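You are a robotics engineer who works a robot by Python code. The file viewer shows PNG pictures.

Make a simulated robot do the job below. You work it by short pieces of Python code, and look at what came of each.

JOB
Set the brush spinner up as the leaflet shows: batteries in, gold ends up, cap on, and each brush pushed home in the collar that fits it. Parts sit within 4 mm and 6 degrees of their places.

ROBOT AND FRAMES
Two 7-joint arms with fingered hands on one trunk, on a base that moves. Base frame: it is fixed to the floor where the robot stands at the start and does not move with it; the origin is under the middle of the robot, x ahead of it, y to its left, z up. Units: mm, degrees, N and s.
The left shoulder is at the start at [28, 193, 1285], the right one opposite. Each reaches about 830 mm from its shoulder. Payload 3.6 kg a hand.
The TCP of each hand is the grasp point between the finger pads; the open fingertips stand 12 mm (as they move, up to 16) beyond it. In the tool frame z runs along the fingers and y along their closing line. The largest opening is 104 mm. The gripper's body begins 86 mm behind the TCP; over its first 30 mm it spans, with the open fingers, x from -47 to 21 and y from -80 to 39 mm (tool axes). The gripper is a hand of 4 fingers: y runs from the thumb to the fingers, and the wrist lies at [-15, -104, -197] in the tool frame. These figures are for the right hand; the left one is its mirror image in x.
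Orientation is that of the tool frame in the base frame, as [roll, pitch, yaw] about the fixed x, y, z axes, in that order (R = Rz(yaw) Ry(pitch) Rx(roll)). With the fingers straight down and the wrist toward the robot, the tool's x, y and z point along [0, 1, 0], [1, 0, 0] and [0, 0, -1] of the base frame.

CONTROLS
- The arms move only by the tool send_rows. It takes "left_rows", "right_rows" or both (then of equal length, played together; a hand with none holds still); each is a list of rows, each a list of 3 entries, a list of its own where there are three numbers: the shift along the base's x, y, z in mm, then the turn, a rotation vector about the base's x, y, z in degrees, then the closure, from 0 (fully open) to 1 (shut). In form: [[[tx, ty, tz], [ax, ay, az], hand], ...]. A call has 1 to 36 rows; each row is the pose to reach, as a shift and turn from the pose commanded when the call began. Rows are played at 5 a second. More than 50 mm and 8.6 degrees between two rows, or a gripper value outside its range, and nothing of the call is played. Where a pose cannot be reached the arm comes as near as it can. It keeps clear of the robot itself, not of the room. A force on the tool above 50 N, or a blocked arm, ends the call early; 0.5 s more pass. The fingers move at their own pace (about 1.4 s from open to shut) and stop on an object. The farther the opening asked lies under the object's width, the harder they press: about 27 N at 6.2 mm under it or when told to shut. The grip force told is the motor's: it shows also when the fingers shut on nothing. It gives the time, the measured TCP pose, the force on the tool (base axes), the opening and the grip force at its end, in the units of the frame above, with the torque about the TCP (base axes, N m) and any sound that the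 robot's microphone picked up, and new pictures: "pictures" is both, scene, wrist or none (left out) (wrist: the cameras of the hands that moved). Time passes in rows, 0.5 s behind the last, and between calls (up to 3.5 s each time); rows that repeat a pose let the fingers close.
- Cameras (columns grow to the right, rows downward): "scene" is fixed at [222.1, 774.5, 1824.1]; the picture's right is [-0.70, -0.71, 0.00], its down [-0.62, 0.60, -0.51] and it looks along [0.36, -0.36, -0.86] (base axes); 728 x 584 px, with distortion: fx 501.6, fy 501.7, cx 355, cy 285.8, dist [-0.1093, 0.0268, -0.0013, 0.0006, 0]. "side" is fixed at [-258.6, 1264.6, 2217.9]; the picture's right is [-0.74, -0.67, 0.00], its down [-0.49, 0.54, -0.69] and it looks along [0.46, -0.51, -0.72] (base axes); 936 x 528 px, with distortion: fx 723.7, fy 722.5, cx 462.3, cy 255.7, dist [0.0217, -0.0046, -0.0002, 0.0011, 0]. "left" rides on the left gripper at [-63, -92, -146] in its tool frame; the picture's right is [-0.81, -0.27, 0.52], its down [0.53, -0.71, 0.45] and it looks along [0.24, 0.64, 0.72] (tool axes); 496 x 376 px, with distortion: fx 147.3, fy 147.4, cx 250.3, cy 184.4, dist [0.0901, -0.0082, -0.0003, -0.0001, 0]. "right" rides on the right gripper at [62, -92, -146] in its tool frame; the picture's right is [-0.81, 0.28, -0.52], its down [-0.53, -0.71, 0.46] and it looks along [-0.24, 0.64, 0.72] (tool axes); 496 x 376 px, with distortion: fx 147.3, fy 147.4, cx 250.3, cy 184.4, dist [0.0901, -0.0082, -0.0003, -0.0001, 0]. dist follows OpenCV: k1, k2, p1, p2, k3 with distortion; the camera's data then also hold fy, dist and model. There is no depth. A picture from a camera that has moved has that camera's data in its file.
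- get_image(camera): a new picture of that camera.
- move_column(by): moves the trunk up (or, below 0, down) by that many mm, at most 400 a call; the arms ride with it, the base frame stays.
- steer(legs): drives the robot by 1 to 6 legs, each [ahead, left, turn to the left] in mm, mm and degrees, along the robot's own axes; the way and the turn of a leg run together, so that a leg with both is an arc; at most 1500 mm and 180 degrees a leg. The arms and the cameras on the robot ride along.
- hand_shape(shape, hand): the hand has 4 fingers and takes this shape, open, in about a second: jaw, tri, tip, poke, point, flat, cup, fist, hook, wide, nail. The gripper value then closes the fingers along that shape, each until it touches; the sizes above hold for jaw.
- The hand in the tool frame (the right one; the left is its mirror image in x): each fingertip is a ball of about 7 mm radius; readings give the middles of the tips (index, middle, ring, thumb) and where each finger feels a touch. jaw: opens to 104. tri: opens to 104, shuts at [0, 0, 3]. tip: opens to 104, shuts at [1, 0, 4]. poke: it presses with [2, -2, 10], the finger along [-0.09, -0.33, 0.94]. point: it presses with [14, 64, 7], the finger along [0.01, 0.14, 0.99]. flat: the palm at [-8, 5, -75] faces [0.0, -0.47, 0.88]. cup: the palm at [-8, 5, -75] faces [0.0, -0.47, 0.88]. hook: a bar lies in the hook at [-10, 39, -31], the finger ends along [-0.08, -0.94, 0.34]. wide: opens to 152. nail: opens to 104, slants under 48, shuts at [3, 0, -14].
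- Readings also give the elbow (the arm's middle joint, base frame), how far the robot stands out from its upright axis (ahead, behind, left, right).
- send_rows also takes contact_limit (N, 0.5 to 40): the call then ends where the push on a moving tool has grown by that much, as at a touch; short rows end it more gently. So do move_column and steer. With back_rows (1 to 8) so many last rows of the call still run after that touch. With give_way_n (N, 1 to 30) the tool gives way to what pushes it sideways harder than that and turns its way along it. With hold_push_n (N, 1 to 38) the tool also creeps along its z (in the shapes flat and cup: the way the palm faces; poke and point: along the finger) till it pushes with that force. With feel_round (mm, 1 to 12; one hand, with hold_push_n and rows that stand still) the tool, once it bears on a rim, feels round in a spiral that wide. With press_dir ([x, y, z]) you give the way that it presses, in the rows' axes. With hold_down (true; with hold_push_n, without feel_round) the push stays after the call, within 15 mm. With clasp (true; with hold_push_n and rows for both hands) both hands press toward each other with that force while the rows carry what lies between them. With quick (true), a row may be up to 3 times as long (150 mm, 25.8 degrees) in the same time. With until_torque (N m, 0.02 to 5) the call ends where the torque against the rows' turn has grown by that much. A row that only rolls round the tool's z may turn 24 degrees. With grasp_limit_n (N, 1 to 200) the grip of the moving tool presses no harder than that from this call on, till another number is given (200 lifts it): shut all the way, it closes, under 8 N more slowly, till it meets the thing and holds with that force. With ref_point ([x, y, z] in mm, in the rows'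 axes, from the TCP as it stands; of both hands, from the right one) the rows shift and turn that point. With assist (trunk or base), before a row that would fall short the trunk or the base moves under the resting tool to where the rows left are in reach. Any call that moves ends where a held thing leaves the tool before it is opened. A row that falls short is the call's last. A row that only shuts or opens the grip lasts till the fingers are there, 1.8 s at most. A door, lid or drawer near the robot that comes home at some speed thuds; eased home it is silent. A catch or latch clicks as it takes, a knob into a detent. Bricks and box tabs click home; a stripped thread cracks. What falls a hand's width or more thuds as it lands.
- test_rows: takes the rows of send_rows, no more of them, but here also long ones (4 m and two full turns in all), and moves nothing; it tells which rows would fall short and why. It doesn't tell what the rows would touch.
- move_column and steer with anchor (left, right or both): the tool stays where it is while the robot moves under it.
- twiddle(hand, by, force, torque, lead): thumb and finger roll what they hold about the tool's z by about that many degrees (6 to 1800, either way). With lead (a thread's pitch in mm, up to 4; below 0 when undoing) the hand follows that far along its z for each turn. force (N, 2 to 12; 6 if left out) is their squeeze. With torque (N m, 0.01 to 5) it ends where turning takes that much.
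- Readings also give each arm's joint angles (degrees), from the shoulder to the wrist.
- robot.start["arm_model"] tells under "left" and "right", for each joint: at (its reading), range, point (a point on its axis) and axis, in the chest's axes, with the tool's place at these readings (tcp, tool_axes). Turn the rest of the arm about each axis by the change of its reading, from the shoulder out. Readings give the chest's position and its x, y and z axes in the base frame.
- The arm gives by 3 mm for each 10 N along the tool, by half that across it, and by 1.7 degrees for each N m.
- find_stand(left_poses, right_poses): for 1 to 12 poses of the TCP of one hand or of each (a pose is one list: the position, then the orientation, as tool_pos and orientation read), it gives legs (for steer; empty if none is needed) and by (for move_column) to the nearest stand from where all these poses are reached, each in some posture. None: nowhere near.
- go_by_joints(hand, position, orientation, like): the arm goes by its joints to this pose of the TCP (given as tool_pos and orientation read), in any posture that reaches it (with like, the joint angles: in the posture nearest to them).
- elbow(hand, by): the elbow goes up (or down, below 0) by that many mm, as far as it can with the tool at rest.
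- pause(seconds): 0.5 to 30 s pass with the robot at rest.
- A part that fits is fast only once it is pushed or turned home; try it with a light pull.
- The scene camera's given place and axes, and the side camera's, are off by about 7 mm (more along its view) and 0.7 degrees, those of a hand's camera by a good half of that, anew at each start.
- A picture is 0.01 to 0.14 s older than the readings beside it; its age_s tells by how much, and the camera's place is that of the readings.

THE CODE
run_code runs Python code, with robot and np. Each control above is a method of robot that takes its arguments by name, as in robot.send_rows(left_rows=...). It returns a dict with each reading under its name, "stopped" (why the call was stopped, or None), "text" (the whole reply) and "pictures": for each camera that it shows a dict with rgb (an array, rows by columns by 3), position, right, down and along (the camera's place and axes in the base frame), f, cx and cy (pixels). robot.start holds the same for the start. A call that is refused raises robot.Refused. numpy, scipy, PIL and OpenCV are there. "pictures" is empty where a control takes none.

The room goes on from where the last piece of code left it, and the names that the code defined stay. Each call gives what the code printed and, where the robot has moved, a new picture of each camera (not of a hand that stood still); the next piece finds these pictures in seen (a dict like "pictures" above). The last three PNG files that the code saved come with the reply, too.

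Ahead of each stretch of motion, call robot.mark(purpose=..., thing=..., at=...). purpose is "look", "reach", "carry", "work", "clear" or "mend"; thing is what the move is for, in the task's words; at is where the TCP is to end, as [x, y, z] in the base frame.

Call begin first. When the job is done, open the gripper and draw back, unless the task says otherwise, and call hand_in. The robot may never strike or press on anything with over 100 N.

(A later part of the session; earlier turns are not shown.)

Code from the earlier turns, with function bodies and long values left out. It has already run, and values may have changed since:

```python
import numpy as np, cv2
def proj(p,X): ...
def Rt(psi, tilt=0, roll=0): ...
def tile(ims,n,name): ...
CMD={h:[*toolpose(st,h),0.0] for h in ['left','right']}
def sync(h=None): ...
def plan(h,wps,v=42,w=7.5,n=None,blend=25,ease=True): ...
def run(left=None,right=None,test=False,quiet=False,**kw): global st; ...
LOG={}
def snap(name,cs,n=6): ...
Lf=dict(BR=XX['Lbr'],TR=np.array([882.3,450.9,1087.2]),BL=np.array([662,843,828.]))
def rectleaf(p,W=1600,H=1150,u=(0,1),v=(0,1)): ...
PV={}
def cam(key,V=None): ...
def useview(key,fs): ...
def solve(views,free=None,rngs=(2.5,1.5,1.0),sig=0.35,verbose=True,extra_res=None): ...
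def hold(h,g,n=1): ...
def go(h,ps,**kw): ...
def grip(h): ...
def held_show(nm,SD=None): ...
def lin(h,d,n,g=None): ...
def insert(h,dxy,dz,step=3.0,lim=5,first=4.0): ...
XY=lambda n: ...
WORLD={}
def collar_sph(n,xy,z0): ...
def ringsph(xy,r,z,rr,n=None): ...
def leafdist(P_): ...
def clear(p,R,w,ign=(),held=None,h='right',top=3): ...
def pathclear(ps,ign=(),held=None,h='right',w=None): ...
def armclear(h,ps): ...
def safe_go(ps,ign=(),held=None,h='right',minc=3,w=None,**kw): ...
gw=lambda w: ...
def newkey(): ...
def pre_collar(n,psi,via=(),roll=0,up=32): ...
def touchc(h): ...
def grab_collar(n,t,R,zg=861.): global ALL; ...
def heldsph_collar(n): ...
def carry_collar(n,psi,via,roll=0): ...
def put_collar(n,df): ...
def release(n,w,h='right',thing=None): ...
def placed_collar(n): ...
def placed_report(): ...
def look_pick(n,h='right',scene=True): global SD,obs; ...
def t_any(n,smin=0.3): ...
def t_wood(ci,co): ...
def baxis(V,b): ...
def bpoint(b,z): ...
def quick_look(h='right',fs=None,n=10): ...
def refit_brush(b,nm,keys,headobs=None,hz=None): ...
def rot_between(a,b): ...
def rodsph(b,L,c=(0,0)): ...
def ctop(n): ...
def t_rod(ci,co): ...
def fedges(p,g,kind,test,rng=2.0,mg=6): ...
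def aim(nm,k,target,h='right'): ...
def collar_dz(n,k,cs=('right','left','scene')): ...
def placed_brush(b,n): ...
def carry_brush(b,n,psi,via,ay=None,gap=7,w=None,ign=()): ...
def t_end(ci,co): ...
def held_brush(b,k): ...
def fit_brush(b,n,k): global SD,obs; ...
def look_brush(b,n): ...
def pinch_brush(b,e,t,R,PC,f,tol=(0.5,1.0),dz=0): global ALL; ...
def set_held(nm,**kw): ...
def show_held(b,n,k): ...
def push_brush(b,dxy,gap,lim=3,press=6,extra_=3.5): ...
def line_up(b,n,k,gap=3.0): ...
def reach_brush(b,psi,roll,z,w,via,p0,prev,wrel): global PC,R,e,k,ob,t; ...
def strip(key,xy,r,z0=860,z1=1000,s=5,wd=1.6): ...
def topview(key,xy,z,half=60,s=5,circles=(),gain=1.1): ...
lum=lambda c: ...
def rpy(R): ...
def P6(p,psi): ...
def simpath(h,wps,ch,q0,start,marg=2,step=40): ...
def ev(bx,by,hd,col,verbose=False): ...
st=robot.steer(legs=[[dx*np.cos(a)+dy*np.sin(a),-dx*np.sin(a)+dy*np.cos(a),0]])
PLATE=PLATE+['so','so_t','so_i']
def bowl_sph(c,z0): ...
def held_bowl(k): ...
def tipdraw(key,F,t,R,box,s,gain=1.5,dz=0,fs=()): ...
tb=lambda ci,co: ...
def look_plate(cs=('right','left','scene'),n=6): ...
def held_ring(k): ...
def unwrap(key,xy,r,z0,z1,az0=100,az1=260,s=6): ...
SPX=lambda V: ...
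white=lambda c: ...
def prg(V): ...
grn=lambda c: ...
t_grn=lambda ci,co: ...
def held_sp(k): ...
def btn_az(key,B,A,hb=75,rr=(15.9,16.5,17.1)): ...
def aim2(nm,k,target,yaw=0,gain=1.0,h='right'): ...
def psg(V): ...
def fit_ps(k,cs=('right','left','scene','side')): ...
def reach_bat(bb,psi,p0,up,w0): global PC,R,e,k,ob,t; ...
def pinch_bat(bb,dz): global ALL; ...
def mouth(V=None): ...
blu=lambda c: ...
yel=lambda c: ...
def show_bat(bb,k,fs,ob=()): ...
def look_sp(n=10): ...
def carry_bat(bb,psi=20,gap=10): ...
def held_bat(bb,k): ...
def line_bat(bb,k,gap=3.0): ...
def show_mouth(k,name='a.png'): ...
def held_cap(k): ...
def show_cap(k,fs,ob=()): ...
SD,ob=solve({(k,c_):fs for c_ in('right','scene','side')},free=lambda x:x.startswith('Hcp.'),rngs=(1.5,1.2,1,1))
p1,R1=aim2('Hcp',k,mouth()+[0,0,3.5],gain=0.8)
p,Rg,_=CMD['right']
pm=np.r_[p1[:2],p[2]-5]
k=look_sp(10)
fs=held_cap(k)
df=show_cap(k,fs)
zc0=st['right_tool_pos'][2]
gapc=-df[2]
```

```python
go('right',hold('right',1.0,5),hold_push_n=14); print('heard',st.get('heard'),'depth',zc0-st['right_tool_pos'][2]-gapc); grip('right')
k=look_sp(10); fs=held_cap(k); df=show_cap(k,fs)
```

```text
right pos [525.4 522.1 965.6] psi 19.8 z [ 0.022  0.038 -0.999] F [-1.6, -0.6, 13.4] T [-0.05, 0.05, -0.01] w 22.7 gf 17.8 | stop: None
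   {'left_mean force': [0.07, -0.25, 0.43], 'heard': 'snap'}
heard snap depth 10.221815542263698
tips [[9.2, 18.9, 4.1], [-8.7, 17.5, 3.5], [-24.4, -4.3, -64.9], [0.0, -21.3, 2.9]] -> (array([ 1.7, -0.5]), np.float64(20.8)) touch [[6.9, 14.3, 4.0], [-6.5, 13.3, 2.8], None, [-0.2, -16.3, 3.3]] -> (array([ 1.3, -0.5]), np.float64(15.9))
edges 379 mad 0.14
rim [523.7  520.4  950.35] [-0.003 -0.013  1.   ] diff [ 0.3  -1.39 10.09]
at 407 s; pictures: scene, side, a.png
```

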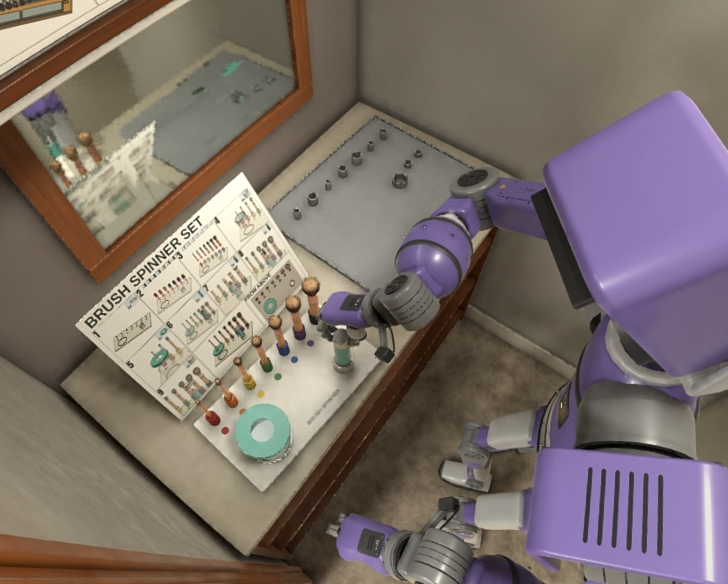

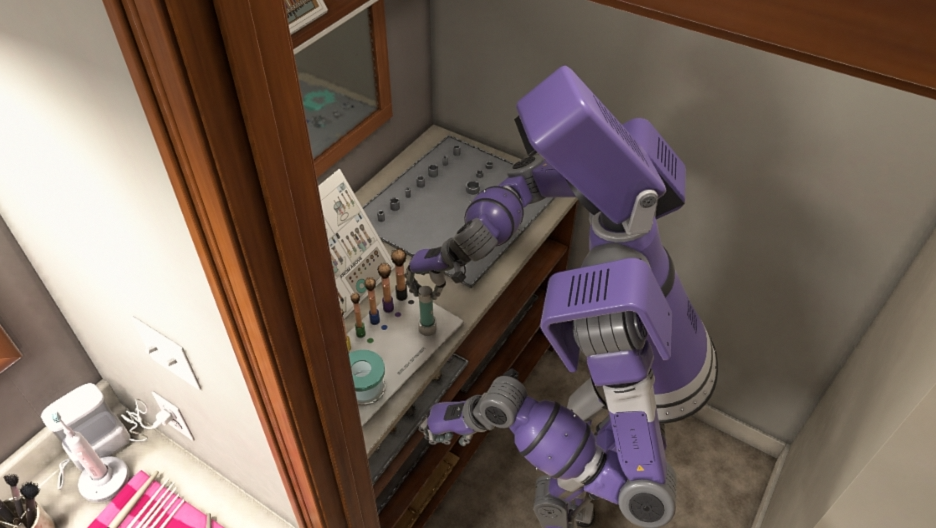

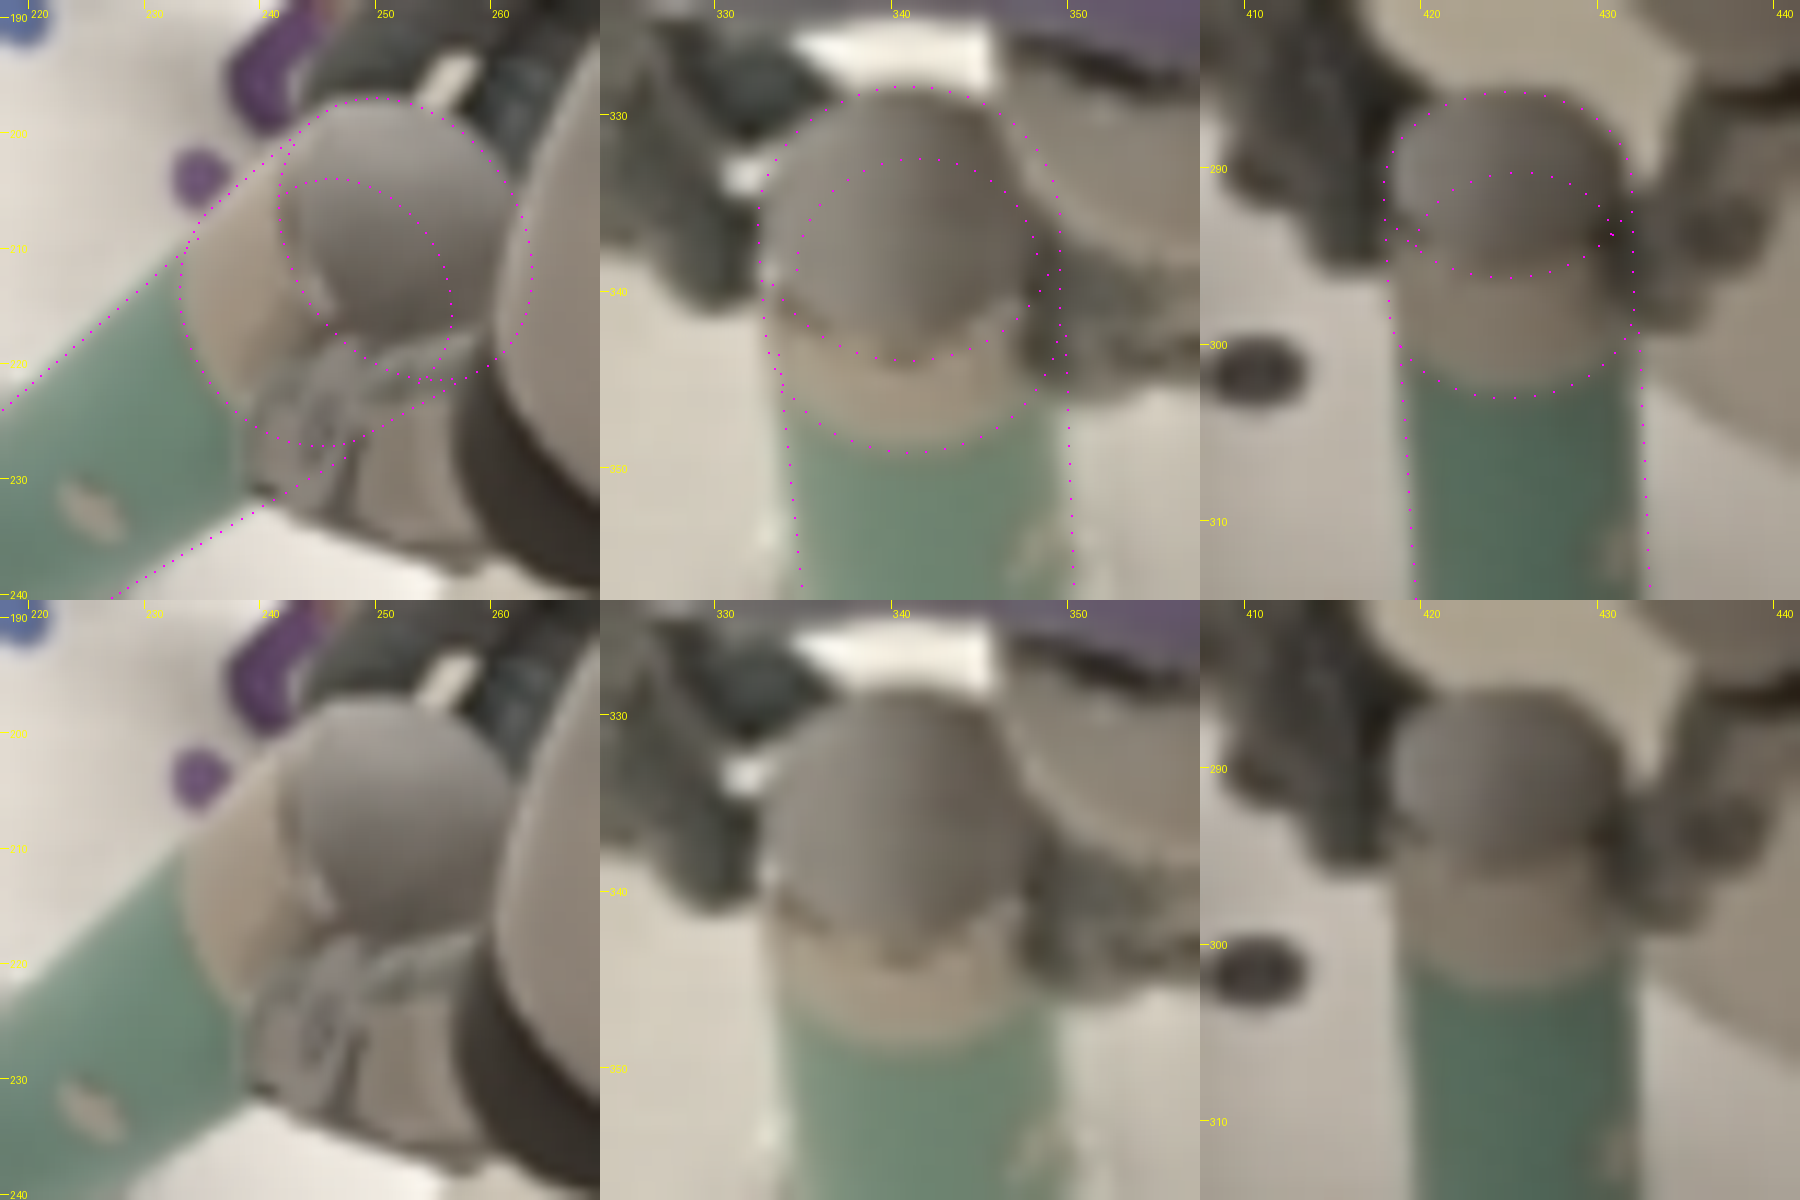

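```python
def leafq(key,uv):
    p=cam(key); X=Lf['TL']+uv[0]*(Lf['TR']-Lf['TL'])+uv[1]*(Lf['BL']-Lf['TL']); d=X-p['position']
    if d@p['along']<0.35*np.linalg.norm(d): return 0
    u=proj(p,[X,X+(Lf['TR']-Lf['TL'])*0.01,X+(Lf['BL']-Lf['TL'])*0.01])
    if not(20<u[0,0]<p['rgb'].shape[1]-20 and 20<u[0,1]<p['rgb'].shape[0]-20): return 0
    if key[1]=='right' and u[0,0]>235 and u[0,1]>130: return 0
    if key[1]=='left' and u[0,0]<265 and u[0,1]>130: return 0
    return np.linalg.svd(np.array([u[1]-u[0],u[2]-u[0]]))[1][1]
keys=[]
for kk in LOG:
    for c in ('right','left','scene'):
        if c in LOG[kk]:
            try: cam((kk,c)); keys.append((kk,c))
            except Exception: pass
ims=[]
for name,uv in (('3',(0.62,0.27)),('4',(0.87,0.27)),('5',(0.13,0.55)),('6',(0.38,0.55)),('8',(0.87,0.55)),('9',(0.13,0.83))):
    q=sorted([(leafq(key,uv),key) for key in keys],reverse=True)[:2]; print(name,[(round(a,1),b_) for a,b_ in q])
    for _,key in q: ims.append(rectleaf(cam(key),W=480,H=420,u=(uv[0]-0.135,uv[0]+0.135),v=(uv[1]-0.165,uv[1]+0.165)))
tile(ims,4,'a.png')
```

```text
3 [(np.float64(3.0), ('s17', 'right')), (np.float64(3.0), ('s23', 'right'))]
4 [(np.float64(5.2), ('s39', 'right')), (np.float64(5.1), ('s40', 'right'))]
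5 [(np.float64(2.8), ('s12', 'left')), (np.float64(2.5), ('s11', 'left'))]
6 [(np.float64(3.1), ('s12', 'left')), (np.float64(2.8), ('s11', 'left'))]
8 [(np.float64(2.1), ('s59', 'right')), (np.float64(1.6), ('s58', 'right'))]
9 [(np.float64(2.3), ('s17', 'right')), (np.float64(2.0), ('s15', 'right'))]
at 407 s; pictures: a.png
```

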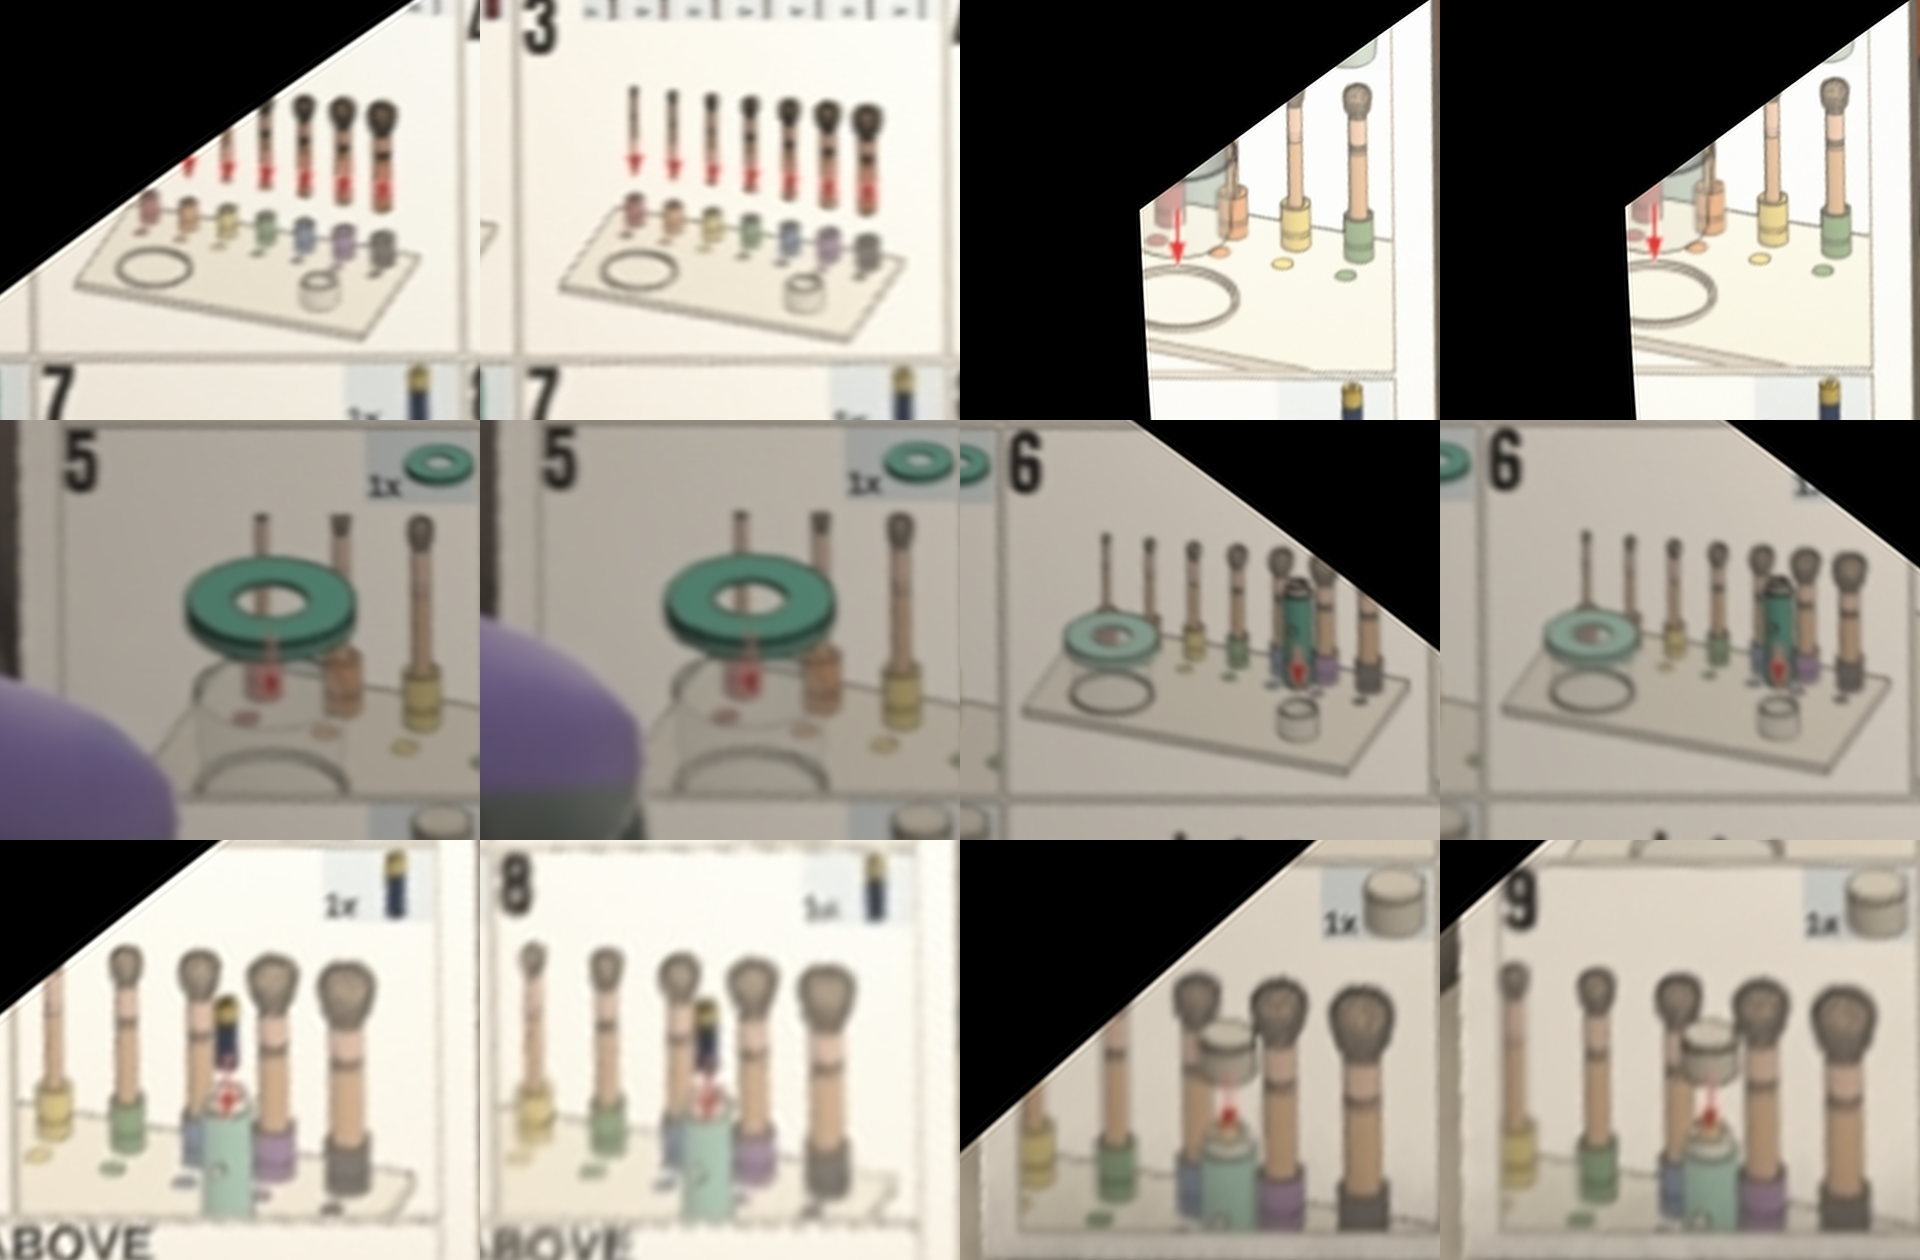

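```python
robot.mark(purpose='work',thing='cap',at=[float(x) for x in CMD['right'][0]+[0,0,4]])
zs=st['right_tool_pos'][2]
go('right',lin('right',[0,0,3.5],2)); print(st['right_ft_force'],st['right_tool_pos'][2]-zs)
go('right',lin('right',[0,0,5],3),contact_limit=4); print(st['right_ft_force'],st['right_tool_pos'][2]-zs,st.get('heard'))
k=look_sp(10); fs=held_cap(k); df=show_cap(k,fs)
B_,A_=psg(PV); cb=B_+A_*75
tile([unwrap((kk,'right'),cb[:2],PV['sp.r']+0.6,895,965,az0=130,az1=240) for kk in (list(LOG)[-2],k)],2,'b.png')
```

```text
right pos [525.5 522.  966.1] psi 19.7 z [ 0.02   0.033 -0.999] F [-0.6, -0.6, 6.8] T [-0.05, 0.09, -0.01] w 22.7 gf 18.0 | stop: None
[-0.6, -0.6, 6.8] 0.5
right pos [524.4 521.1 967.4] psi 19.9 z [ 0.016  0.032 -0.999] F [-0.4, -0.6, -0.1] T [-0.01, 0.04, 0.02] w 22.8 gf 17.9 | stop: None
[-0.4, -0.6, -0.1] 1.7999999999999545 None
edges 371 mad 0.14
rim [523.92 519.09 952.37] [ 0.002 -0.006  1.   ] diff [ 0.08 -0.08  8.07]
at 409 s; pictures: scene, side, a.png, b.png
```

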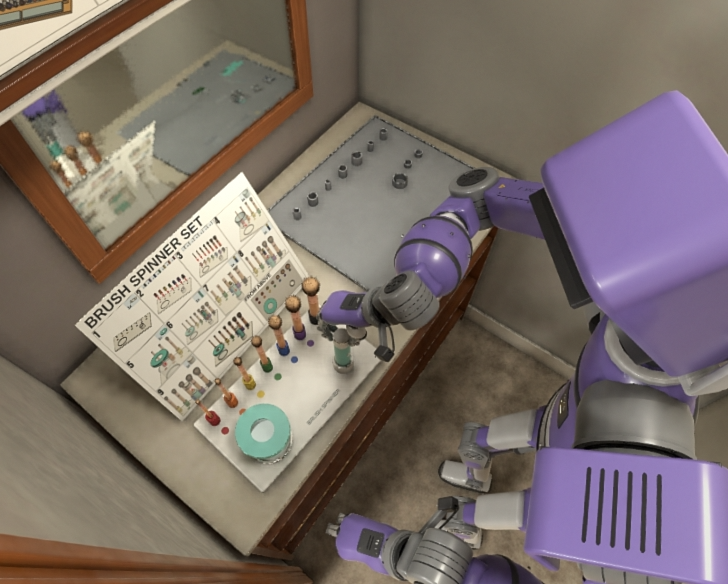

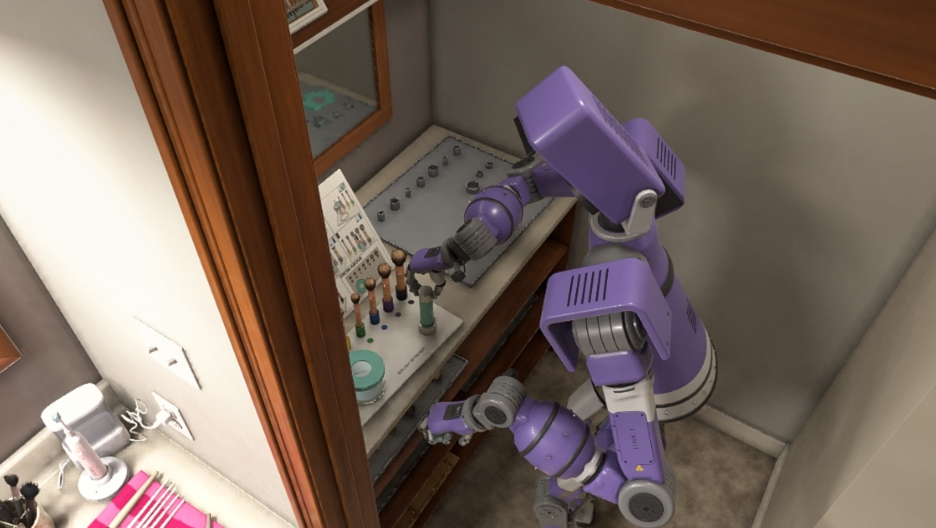

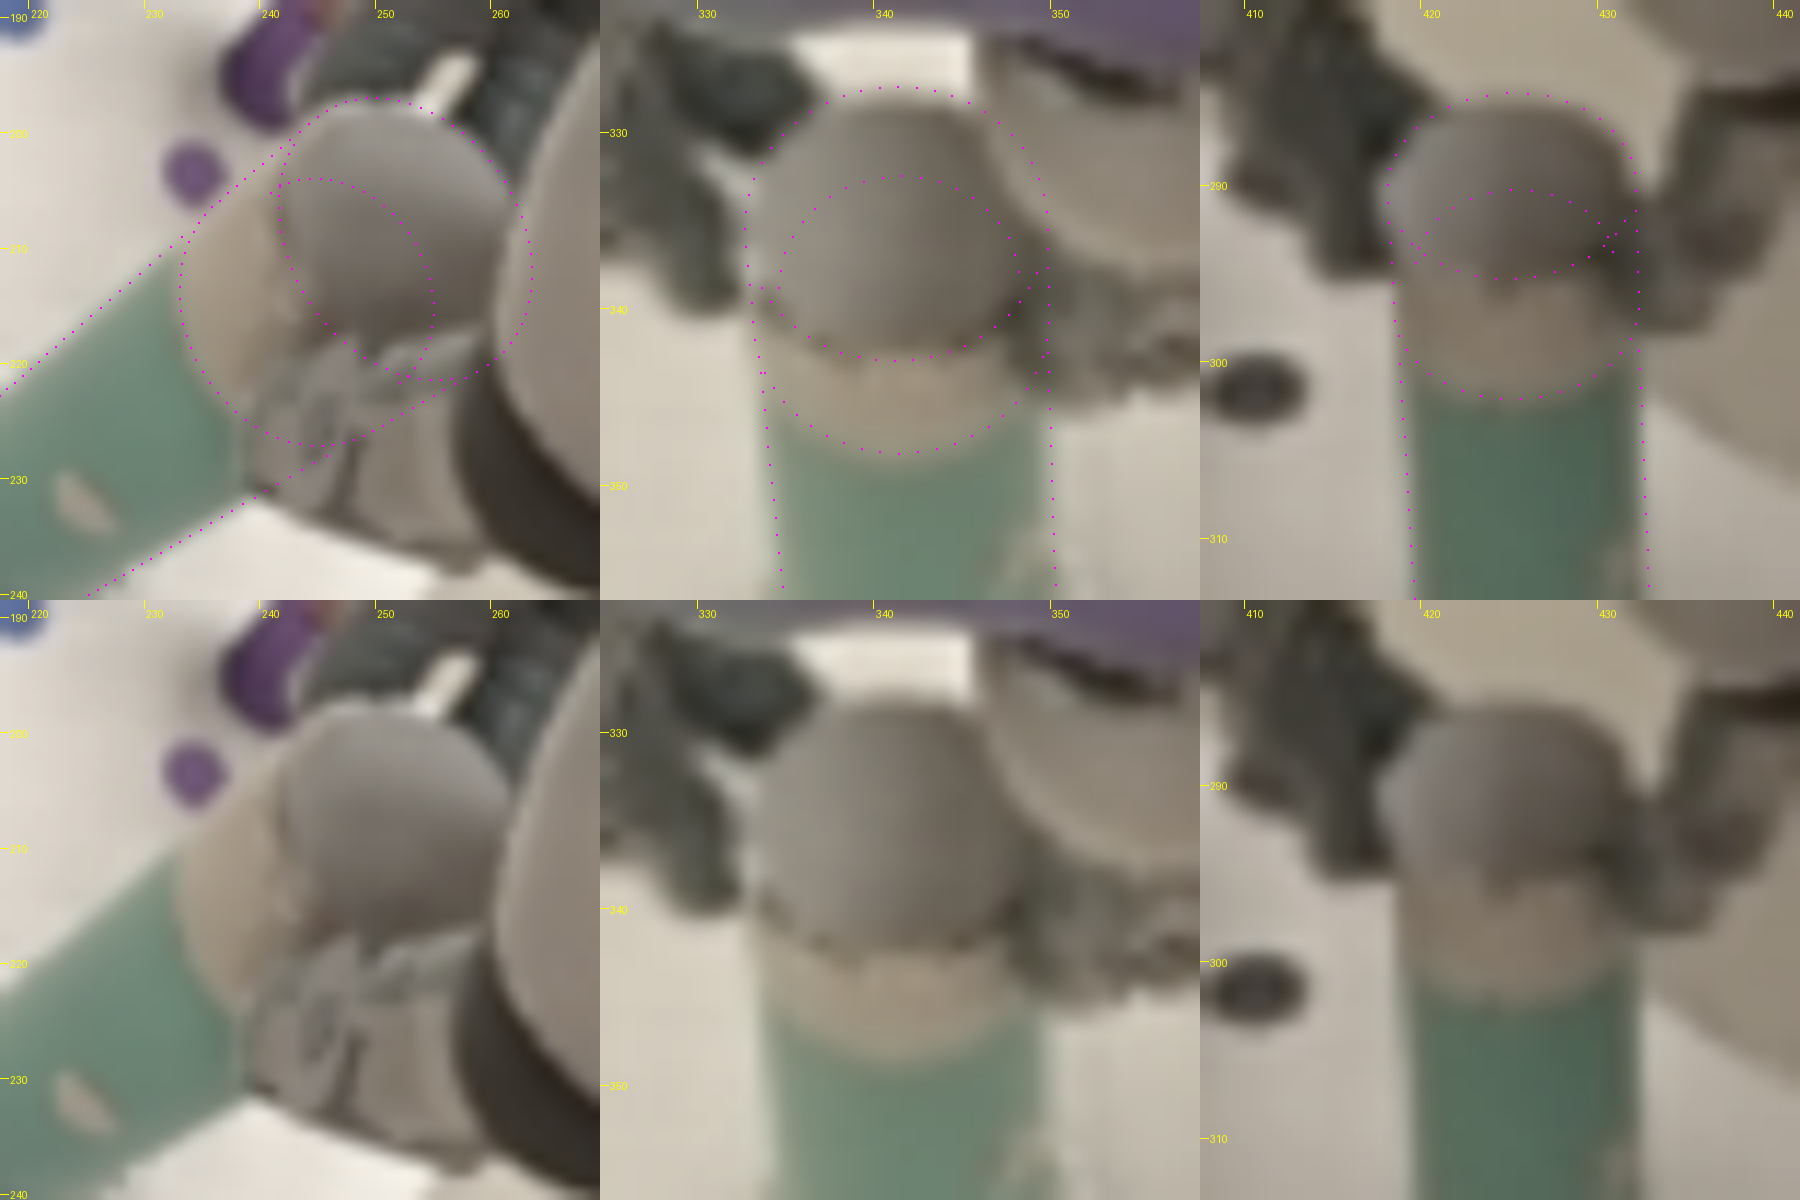

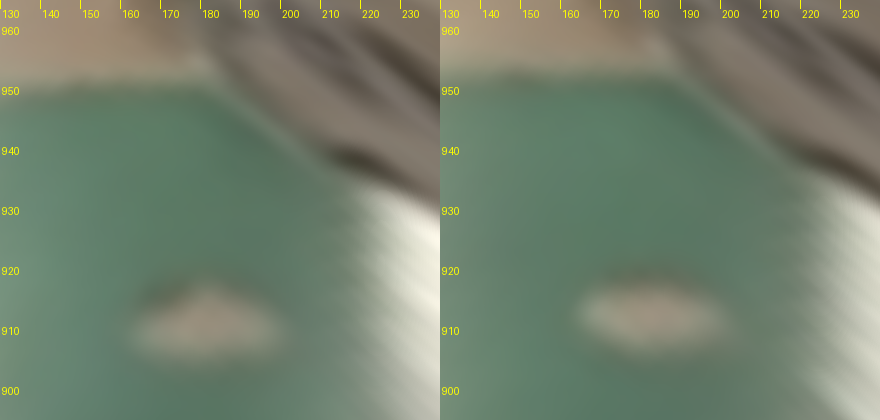

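```python
import inspect
sync('right'); p0=CMD['right'][0].copy(); print(p0)
robot.mark(purpose='work',thing='cap (light pull to check that it holds)',at=[float(x) for x in p0+[0,0,3.5]])
go('right',lin('right',[0,0,3.5],2)+[(p0+[0,0,3.5],CMD['right'][1].copy(),1.0)]*2,contact_limit=4)
k=newkey(); snap(k,['right','scene','side'],n=10); fs=PLATE+['pr','pr_h']; useview((k,'right'),fs)
solve({(k,'right'):fs},free=lambda x:x.startswith(k+'.'),rngs=(2,1)); kpull=k
xy=np.array([PV['ps.x'],PV['ps.y']])+0.3
ims=[unwrap((kk,'right'),xy,15.9,865,985,az0=130,az1=240,s=6) for kk in ('s91','s92',k)]
tile(ims,3,'a.png')
```

```text
[524.4 521.1 967.4]
right pos [526.1 519.8 971.1] psi 19.8 z [ 0.016  0.032 -0.999] F [-0.8, -0.5, -1.2] T [-0.02, 0.03, 0.02] w 22.8 gf 18.5 | stop: None
   {'left_mean force': [-0.22, -0.17, 0.06]}
edges 356 mad 0.16
at 410 s; pictures: scene, right, side, a.png
```

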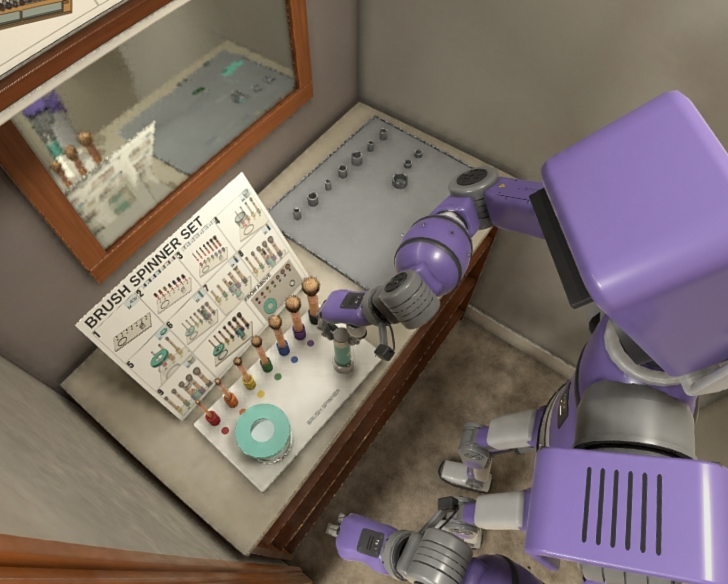

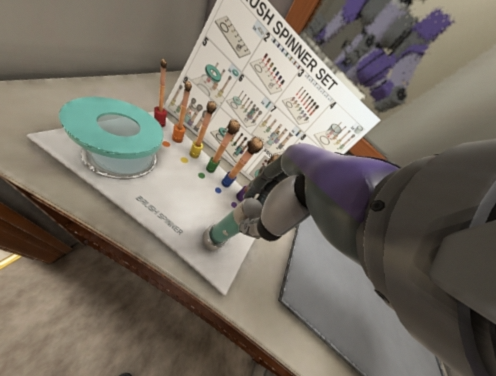

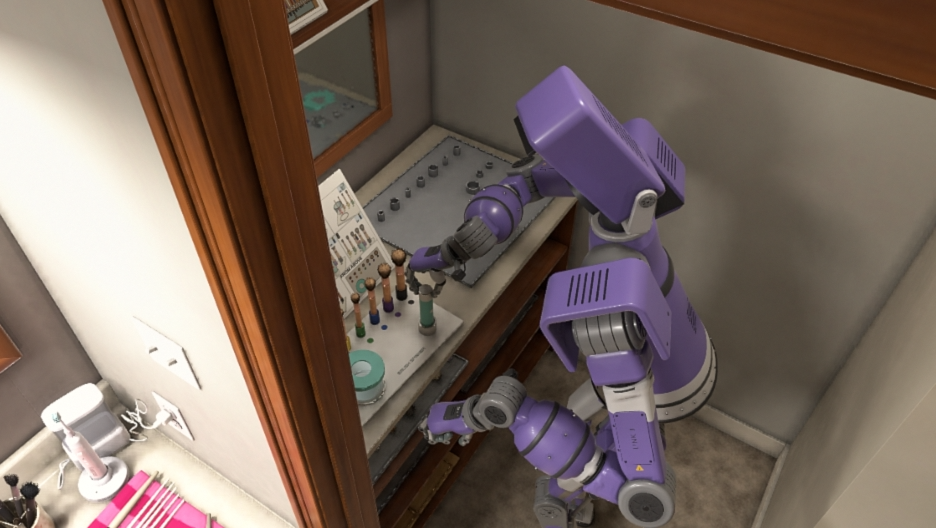

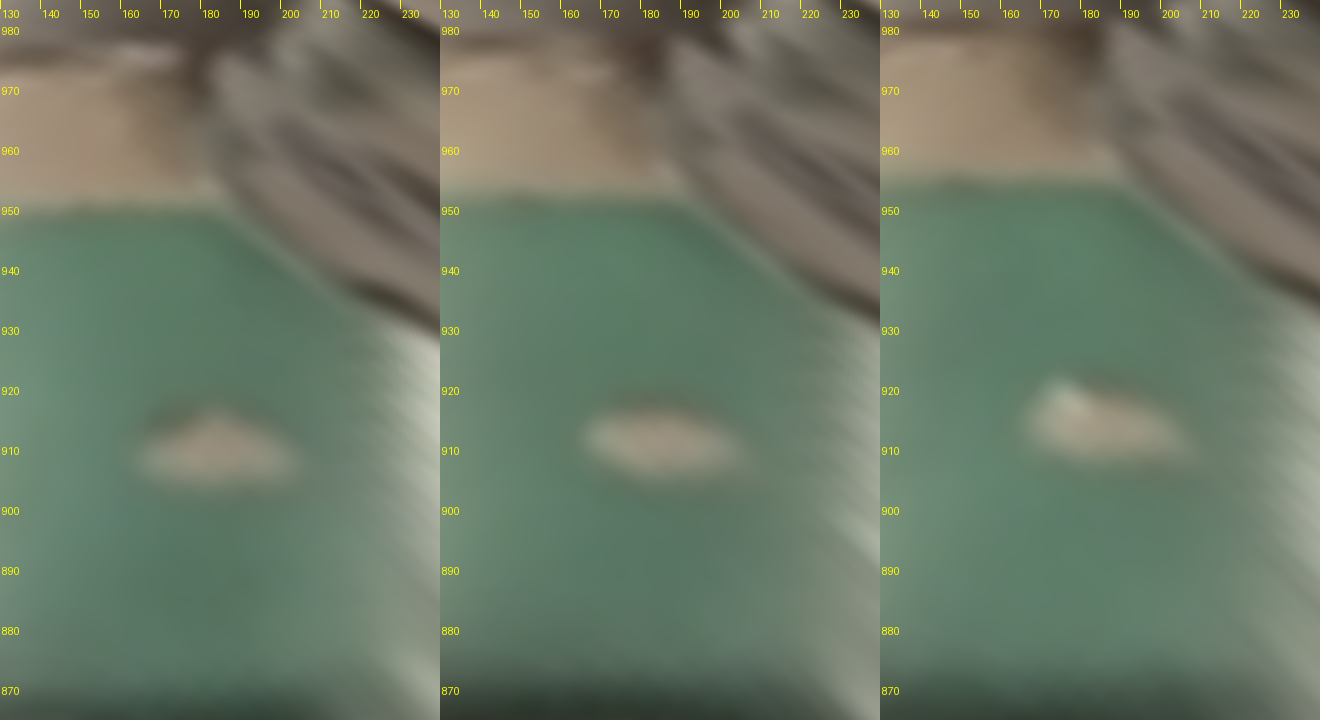

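```python
p0=CMD['right'][0].copy()
robot.mark(purpose='carry',thing='spinner (back down in its socket)',at=[float(x) for x in p0+[0,0,-5]])
go('right',lin('right',[0,0,-6.5],4),contact_limit=4)
k=look_sp(); kset=k
ims=[unwrap((kk,'right'),xy,15.9,865,985,az0=130,az1=240,s=6) for kk in ('s91',kpull,k)]
tile(ims,3,'a.png')
print(btn_az((k,'right'),*psg(PV)))
```

```text
right pos [525.5 520.  965.3] psi 19.8 z [ 0.016  0.032 -0.999] F [-0.4, -0.2, 0.3] T [0.0, 0.05, -0.01] w 22.9 gf 18.0 | stop: stopped in row 4 (right hand): the force on the tool changed by as much as was asked; the commanded pose now lies on the row's line, as far along as the tool got
   {'stopped in row 4 (right hand)': "the force on the tool changed by as much as was asked; the commanded pose now lies on the row's line, as far along as the tool got"}
edges 368 mad 0.15
[(15.9, np.float64(183.6), np.float64(169.0), np.float64(199.0), np.float64(74.3)), (16.5, np.float64(182.9), np.float64(169.0), np.float64(197.5), np.float64(75.6)), (17.1, np.float64(182.3), np.float64(169.0), np.float64(196.0), np.float64(76.9))]
at 411 s; pictures: scene, right, side, a.png
```

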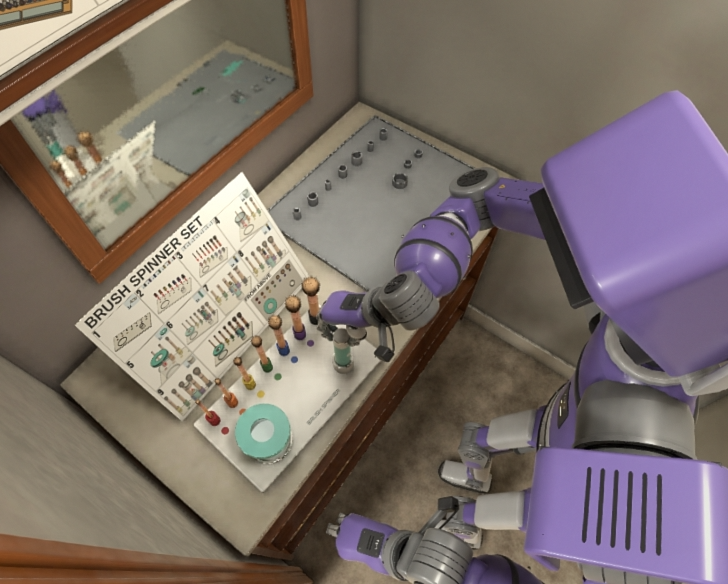

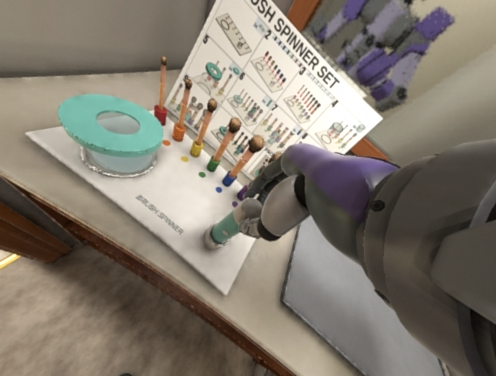

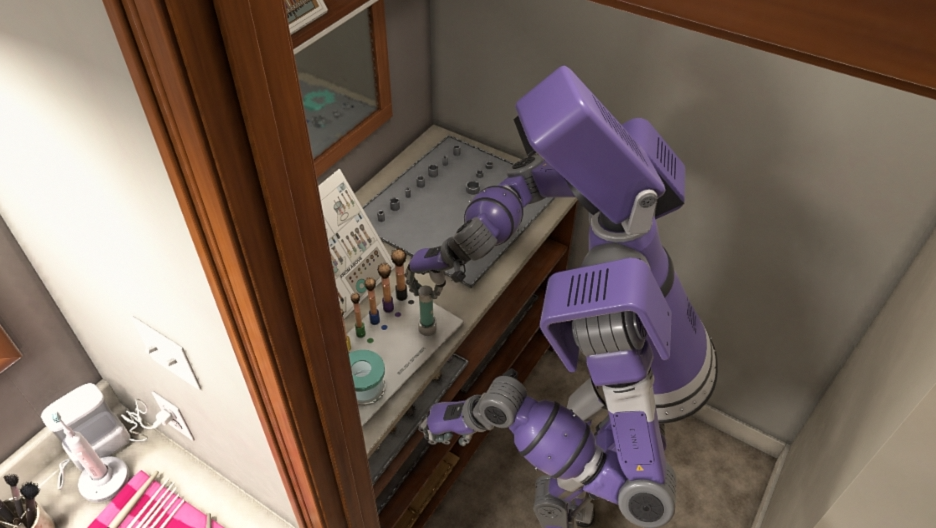

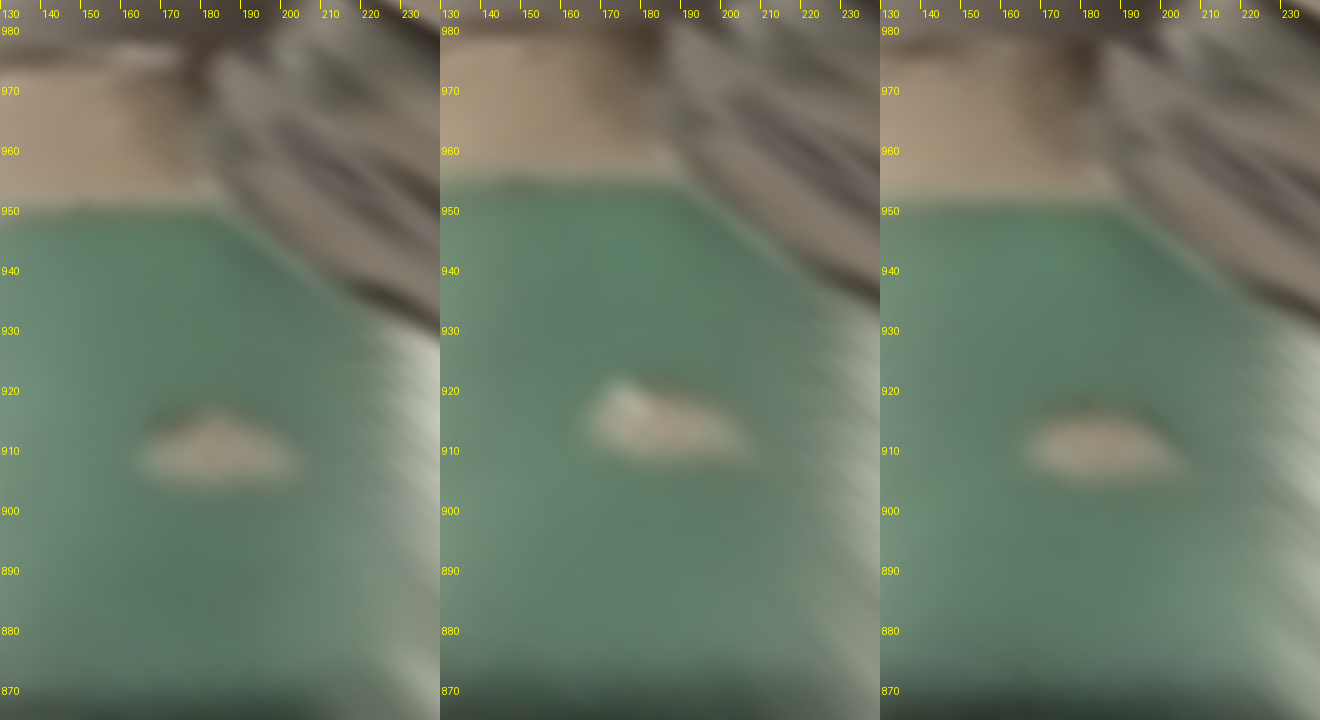

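```python
print({k:round(float(v),2) for k,v in PV.items() if k.startswith(('pb.','bowl.','ring.','rg.','bw.','pr.'))})
print(WORLD['p_ring'],WORLD['p_bowl'],WORLD['ps'])
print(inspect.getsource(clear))
sv=[CMD['right'][0].copy(),CMD['right'][1].copy(),CMD['right'][2]]
CMD['right'][2]=gw(56)
p0=CMD['right'][0].copy()
for psi in (30,40,50):
    ps=plan('right',[(p0+[0,0,38],CMD['right'][1],gw(56)),([505,610,1005],Rt((20+psi)/2),gw(60)),([511.1,734.3,975],Rt(psi),gw(60)),([511.1,734.3,924],Rt(psi),gw(60))],v=36,blend=18)
    print(psi,len(ps)); c=pathclear(ps,('p_ring','p_bowl'),None,'right',None); print('arm',armclear('right',ps)); run(right=ps,test=True)
CMD['right']=sv
```

```text
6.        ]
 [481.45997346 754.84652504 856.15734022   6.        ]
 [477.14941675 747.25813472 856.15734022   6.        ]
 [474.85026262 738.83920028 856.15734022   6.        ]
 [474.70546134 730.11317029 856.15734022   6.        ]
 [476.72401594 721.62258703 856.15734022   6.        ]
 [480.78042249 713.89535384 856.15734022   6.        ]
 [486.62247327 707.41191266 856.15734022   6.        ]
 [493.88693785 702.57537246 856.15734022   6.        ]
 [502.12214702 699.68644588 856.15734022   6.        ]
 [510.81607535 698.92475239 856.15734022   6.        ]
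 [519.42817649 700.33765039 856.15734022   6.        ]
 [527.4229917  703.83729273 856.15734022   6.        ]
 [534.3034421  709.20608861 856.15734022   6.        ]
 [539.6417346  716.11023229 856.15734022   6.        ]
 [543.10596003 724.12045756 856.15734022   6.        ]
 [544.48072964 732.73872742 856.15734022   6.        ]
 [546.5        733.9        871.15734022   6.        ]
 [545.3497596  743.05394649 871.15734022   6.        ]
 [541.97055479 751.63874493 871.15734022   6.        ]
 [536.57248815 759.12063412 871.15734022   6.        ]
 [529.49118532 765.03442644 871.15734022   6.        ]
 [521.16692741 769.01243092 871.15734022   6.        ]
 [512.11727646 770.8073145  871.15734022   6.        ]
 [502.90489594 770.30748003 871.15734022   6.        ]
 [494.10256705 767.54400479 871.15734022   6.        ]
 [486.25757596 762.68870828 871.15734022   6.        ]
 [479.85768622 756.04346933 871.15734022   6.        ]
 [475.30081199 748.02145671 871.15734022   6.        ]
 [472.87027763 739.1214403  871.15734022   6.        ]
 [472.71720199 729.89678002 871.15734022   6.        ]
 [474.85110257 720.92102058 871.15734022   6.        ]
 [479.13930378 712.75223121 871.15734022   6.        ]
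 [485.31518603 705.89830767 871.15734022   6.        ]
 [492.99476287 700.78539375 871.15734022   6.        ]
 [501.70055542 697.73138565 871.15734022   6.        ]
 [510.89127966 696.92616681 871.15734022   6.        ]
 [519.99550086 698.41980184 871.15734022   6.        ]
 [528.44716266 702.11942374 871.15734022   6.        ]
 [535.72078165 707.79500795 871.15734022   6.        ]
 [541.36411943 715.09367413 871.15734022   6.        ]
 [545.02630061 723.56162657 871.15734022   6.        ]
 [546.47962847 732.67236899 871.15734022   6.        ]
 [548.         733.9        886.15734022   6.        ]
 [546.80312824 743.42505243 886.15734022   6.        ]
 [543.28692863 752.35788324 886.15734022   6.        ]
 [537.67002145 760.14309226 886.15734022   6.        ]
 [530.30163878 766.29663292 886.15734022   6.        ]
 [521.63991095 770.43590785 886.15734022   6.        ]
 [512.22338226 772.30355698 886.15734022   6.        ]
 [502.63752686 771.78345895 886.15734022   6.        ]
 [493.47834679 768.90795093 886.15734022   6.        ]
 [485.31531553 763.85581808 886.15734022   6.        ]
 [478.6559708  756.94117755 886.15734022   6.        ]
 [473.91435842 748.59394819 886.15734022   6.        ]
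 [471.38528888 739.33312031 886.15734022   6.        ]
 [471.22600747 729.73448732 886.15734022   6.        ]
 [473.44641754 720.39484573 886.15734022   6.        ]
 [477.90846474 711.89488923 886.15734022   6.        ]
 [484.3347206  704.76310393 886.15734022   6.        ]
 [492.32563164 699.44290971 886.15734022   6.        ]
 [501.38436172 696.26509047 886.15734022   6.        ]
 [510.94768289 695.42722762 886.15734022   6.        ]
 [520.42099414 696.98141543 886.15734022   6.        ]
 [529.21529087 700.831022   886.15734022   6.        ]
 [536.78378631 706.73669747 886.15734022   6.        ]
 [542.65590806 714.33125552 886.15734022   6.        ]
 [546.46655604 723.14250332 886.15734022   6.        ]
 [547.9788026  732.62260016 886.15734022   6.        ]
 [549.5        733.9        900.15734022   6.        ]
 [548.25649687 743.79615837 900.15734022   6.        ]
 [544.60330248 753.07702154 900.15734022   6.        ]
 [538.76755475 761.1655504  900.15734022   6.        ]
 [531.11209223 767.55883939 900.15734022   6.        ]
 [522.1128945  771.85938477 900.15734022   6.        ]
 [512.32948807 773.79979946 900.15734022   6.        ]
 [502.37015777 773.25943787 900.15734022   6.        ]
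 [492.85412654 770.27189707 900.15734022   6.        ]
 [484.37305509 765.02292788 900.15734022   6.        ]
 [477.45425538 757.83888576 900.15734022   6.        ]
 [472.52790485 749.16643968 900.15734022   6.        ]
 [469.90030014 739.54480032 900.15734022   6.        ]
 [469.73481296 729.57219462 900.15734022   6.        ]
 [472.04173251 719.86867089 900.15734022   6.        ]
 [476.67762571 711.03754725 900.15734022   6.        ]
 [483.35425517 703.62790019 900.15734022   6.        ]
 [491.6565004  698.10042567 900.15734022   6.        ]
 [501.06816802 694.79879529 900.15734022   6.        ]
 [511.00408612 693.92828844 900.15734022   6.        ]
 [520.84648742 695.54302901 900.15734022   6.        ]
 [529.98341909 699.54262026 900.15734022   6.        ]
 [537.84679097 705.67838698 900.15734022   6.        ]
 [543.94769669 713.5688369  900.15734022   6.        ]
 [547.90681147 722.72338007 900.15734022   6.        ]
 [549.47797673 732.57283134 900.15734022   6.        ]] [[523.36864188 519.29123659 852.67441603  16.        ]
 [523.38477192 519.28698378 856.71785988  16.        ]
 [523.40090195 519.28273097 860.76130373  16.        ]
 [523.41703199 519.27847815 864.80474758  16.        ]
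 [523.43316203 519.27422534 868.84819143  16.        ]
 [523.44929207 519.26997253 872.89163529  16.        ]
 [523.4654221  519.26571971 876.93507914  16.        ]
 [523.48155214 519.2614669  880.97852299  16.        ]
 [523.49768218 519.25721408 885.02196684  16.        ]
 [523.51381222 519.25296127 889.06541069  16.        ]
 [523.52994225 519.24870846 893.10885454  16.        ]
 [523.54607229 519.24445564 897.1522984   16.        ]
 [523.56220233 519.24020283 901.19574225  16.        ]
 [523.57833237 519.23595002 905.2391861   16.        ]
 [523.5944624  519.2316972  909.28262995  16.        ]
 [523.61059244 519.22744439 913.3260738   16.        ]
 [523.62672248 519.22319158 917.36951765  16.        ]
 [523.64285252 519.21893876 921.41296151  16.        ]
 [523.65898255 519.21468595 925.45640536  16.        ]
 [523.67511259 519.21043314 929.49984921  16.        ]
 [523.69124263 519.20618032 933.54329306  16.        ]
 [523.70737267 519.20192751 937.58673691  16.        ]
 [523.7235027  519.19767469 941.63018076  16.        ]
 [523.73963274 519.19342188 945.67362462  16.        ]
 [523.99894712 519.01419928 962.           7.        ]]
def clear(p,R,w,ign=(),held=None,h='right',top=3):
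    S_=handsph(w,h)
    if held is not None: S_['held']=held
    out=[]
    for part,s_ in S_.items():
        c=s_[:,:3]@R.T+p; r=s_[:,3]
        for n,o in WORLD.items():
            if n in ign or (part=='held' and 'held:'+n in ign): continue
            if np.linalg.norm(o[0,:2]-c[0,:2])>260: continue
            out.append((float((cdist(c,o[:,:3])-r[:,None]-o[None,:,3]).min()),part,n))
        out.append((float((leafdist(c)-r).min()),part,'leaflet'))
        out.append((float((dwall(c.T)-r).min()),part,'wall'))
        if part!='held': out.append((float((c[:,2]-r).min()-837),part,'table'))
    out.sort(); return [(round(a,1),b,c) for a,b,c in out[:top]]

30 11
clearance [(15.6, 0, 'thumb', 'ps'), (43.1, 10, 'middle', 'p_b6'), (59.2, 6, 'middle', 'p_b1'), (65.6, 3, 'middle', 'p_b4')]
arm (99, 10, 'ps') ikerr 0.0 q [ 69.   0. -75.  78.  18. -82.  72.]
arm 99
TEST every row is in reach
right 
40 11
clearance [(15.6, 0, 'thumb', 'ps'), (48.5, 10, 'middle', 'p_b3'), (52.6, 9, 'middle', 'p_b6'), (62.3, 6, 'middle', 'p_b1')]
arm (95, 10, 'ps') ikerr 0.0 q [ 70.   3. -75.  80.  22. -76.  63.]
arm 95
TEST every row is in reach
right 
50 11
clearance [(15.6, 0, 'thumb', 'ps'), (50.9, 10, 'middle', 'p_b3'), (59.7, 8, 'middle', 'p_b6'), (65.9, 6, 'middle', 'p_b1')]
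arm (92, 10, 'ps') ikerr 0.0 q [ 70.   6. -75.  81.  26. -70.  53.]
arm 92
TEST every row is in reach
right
at 411 s; pictures: scene, side
```

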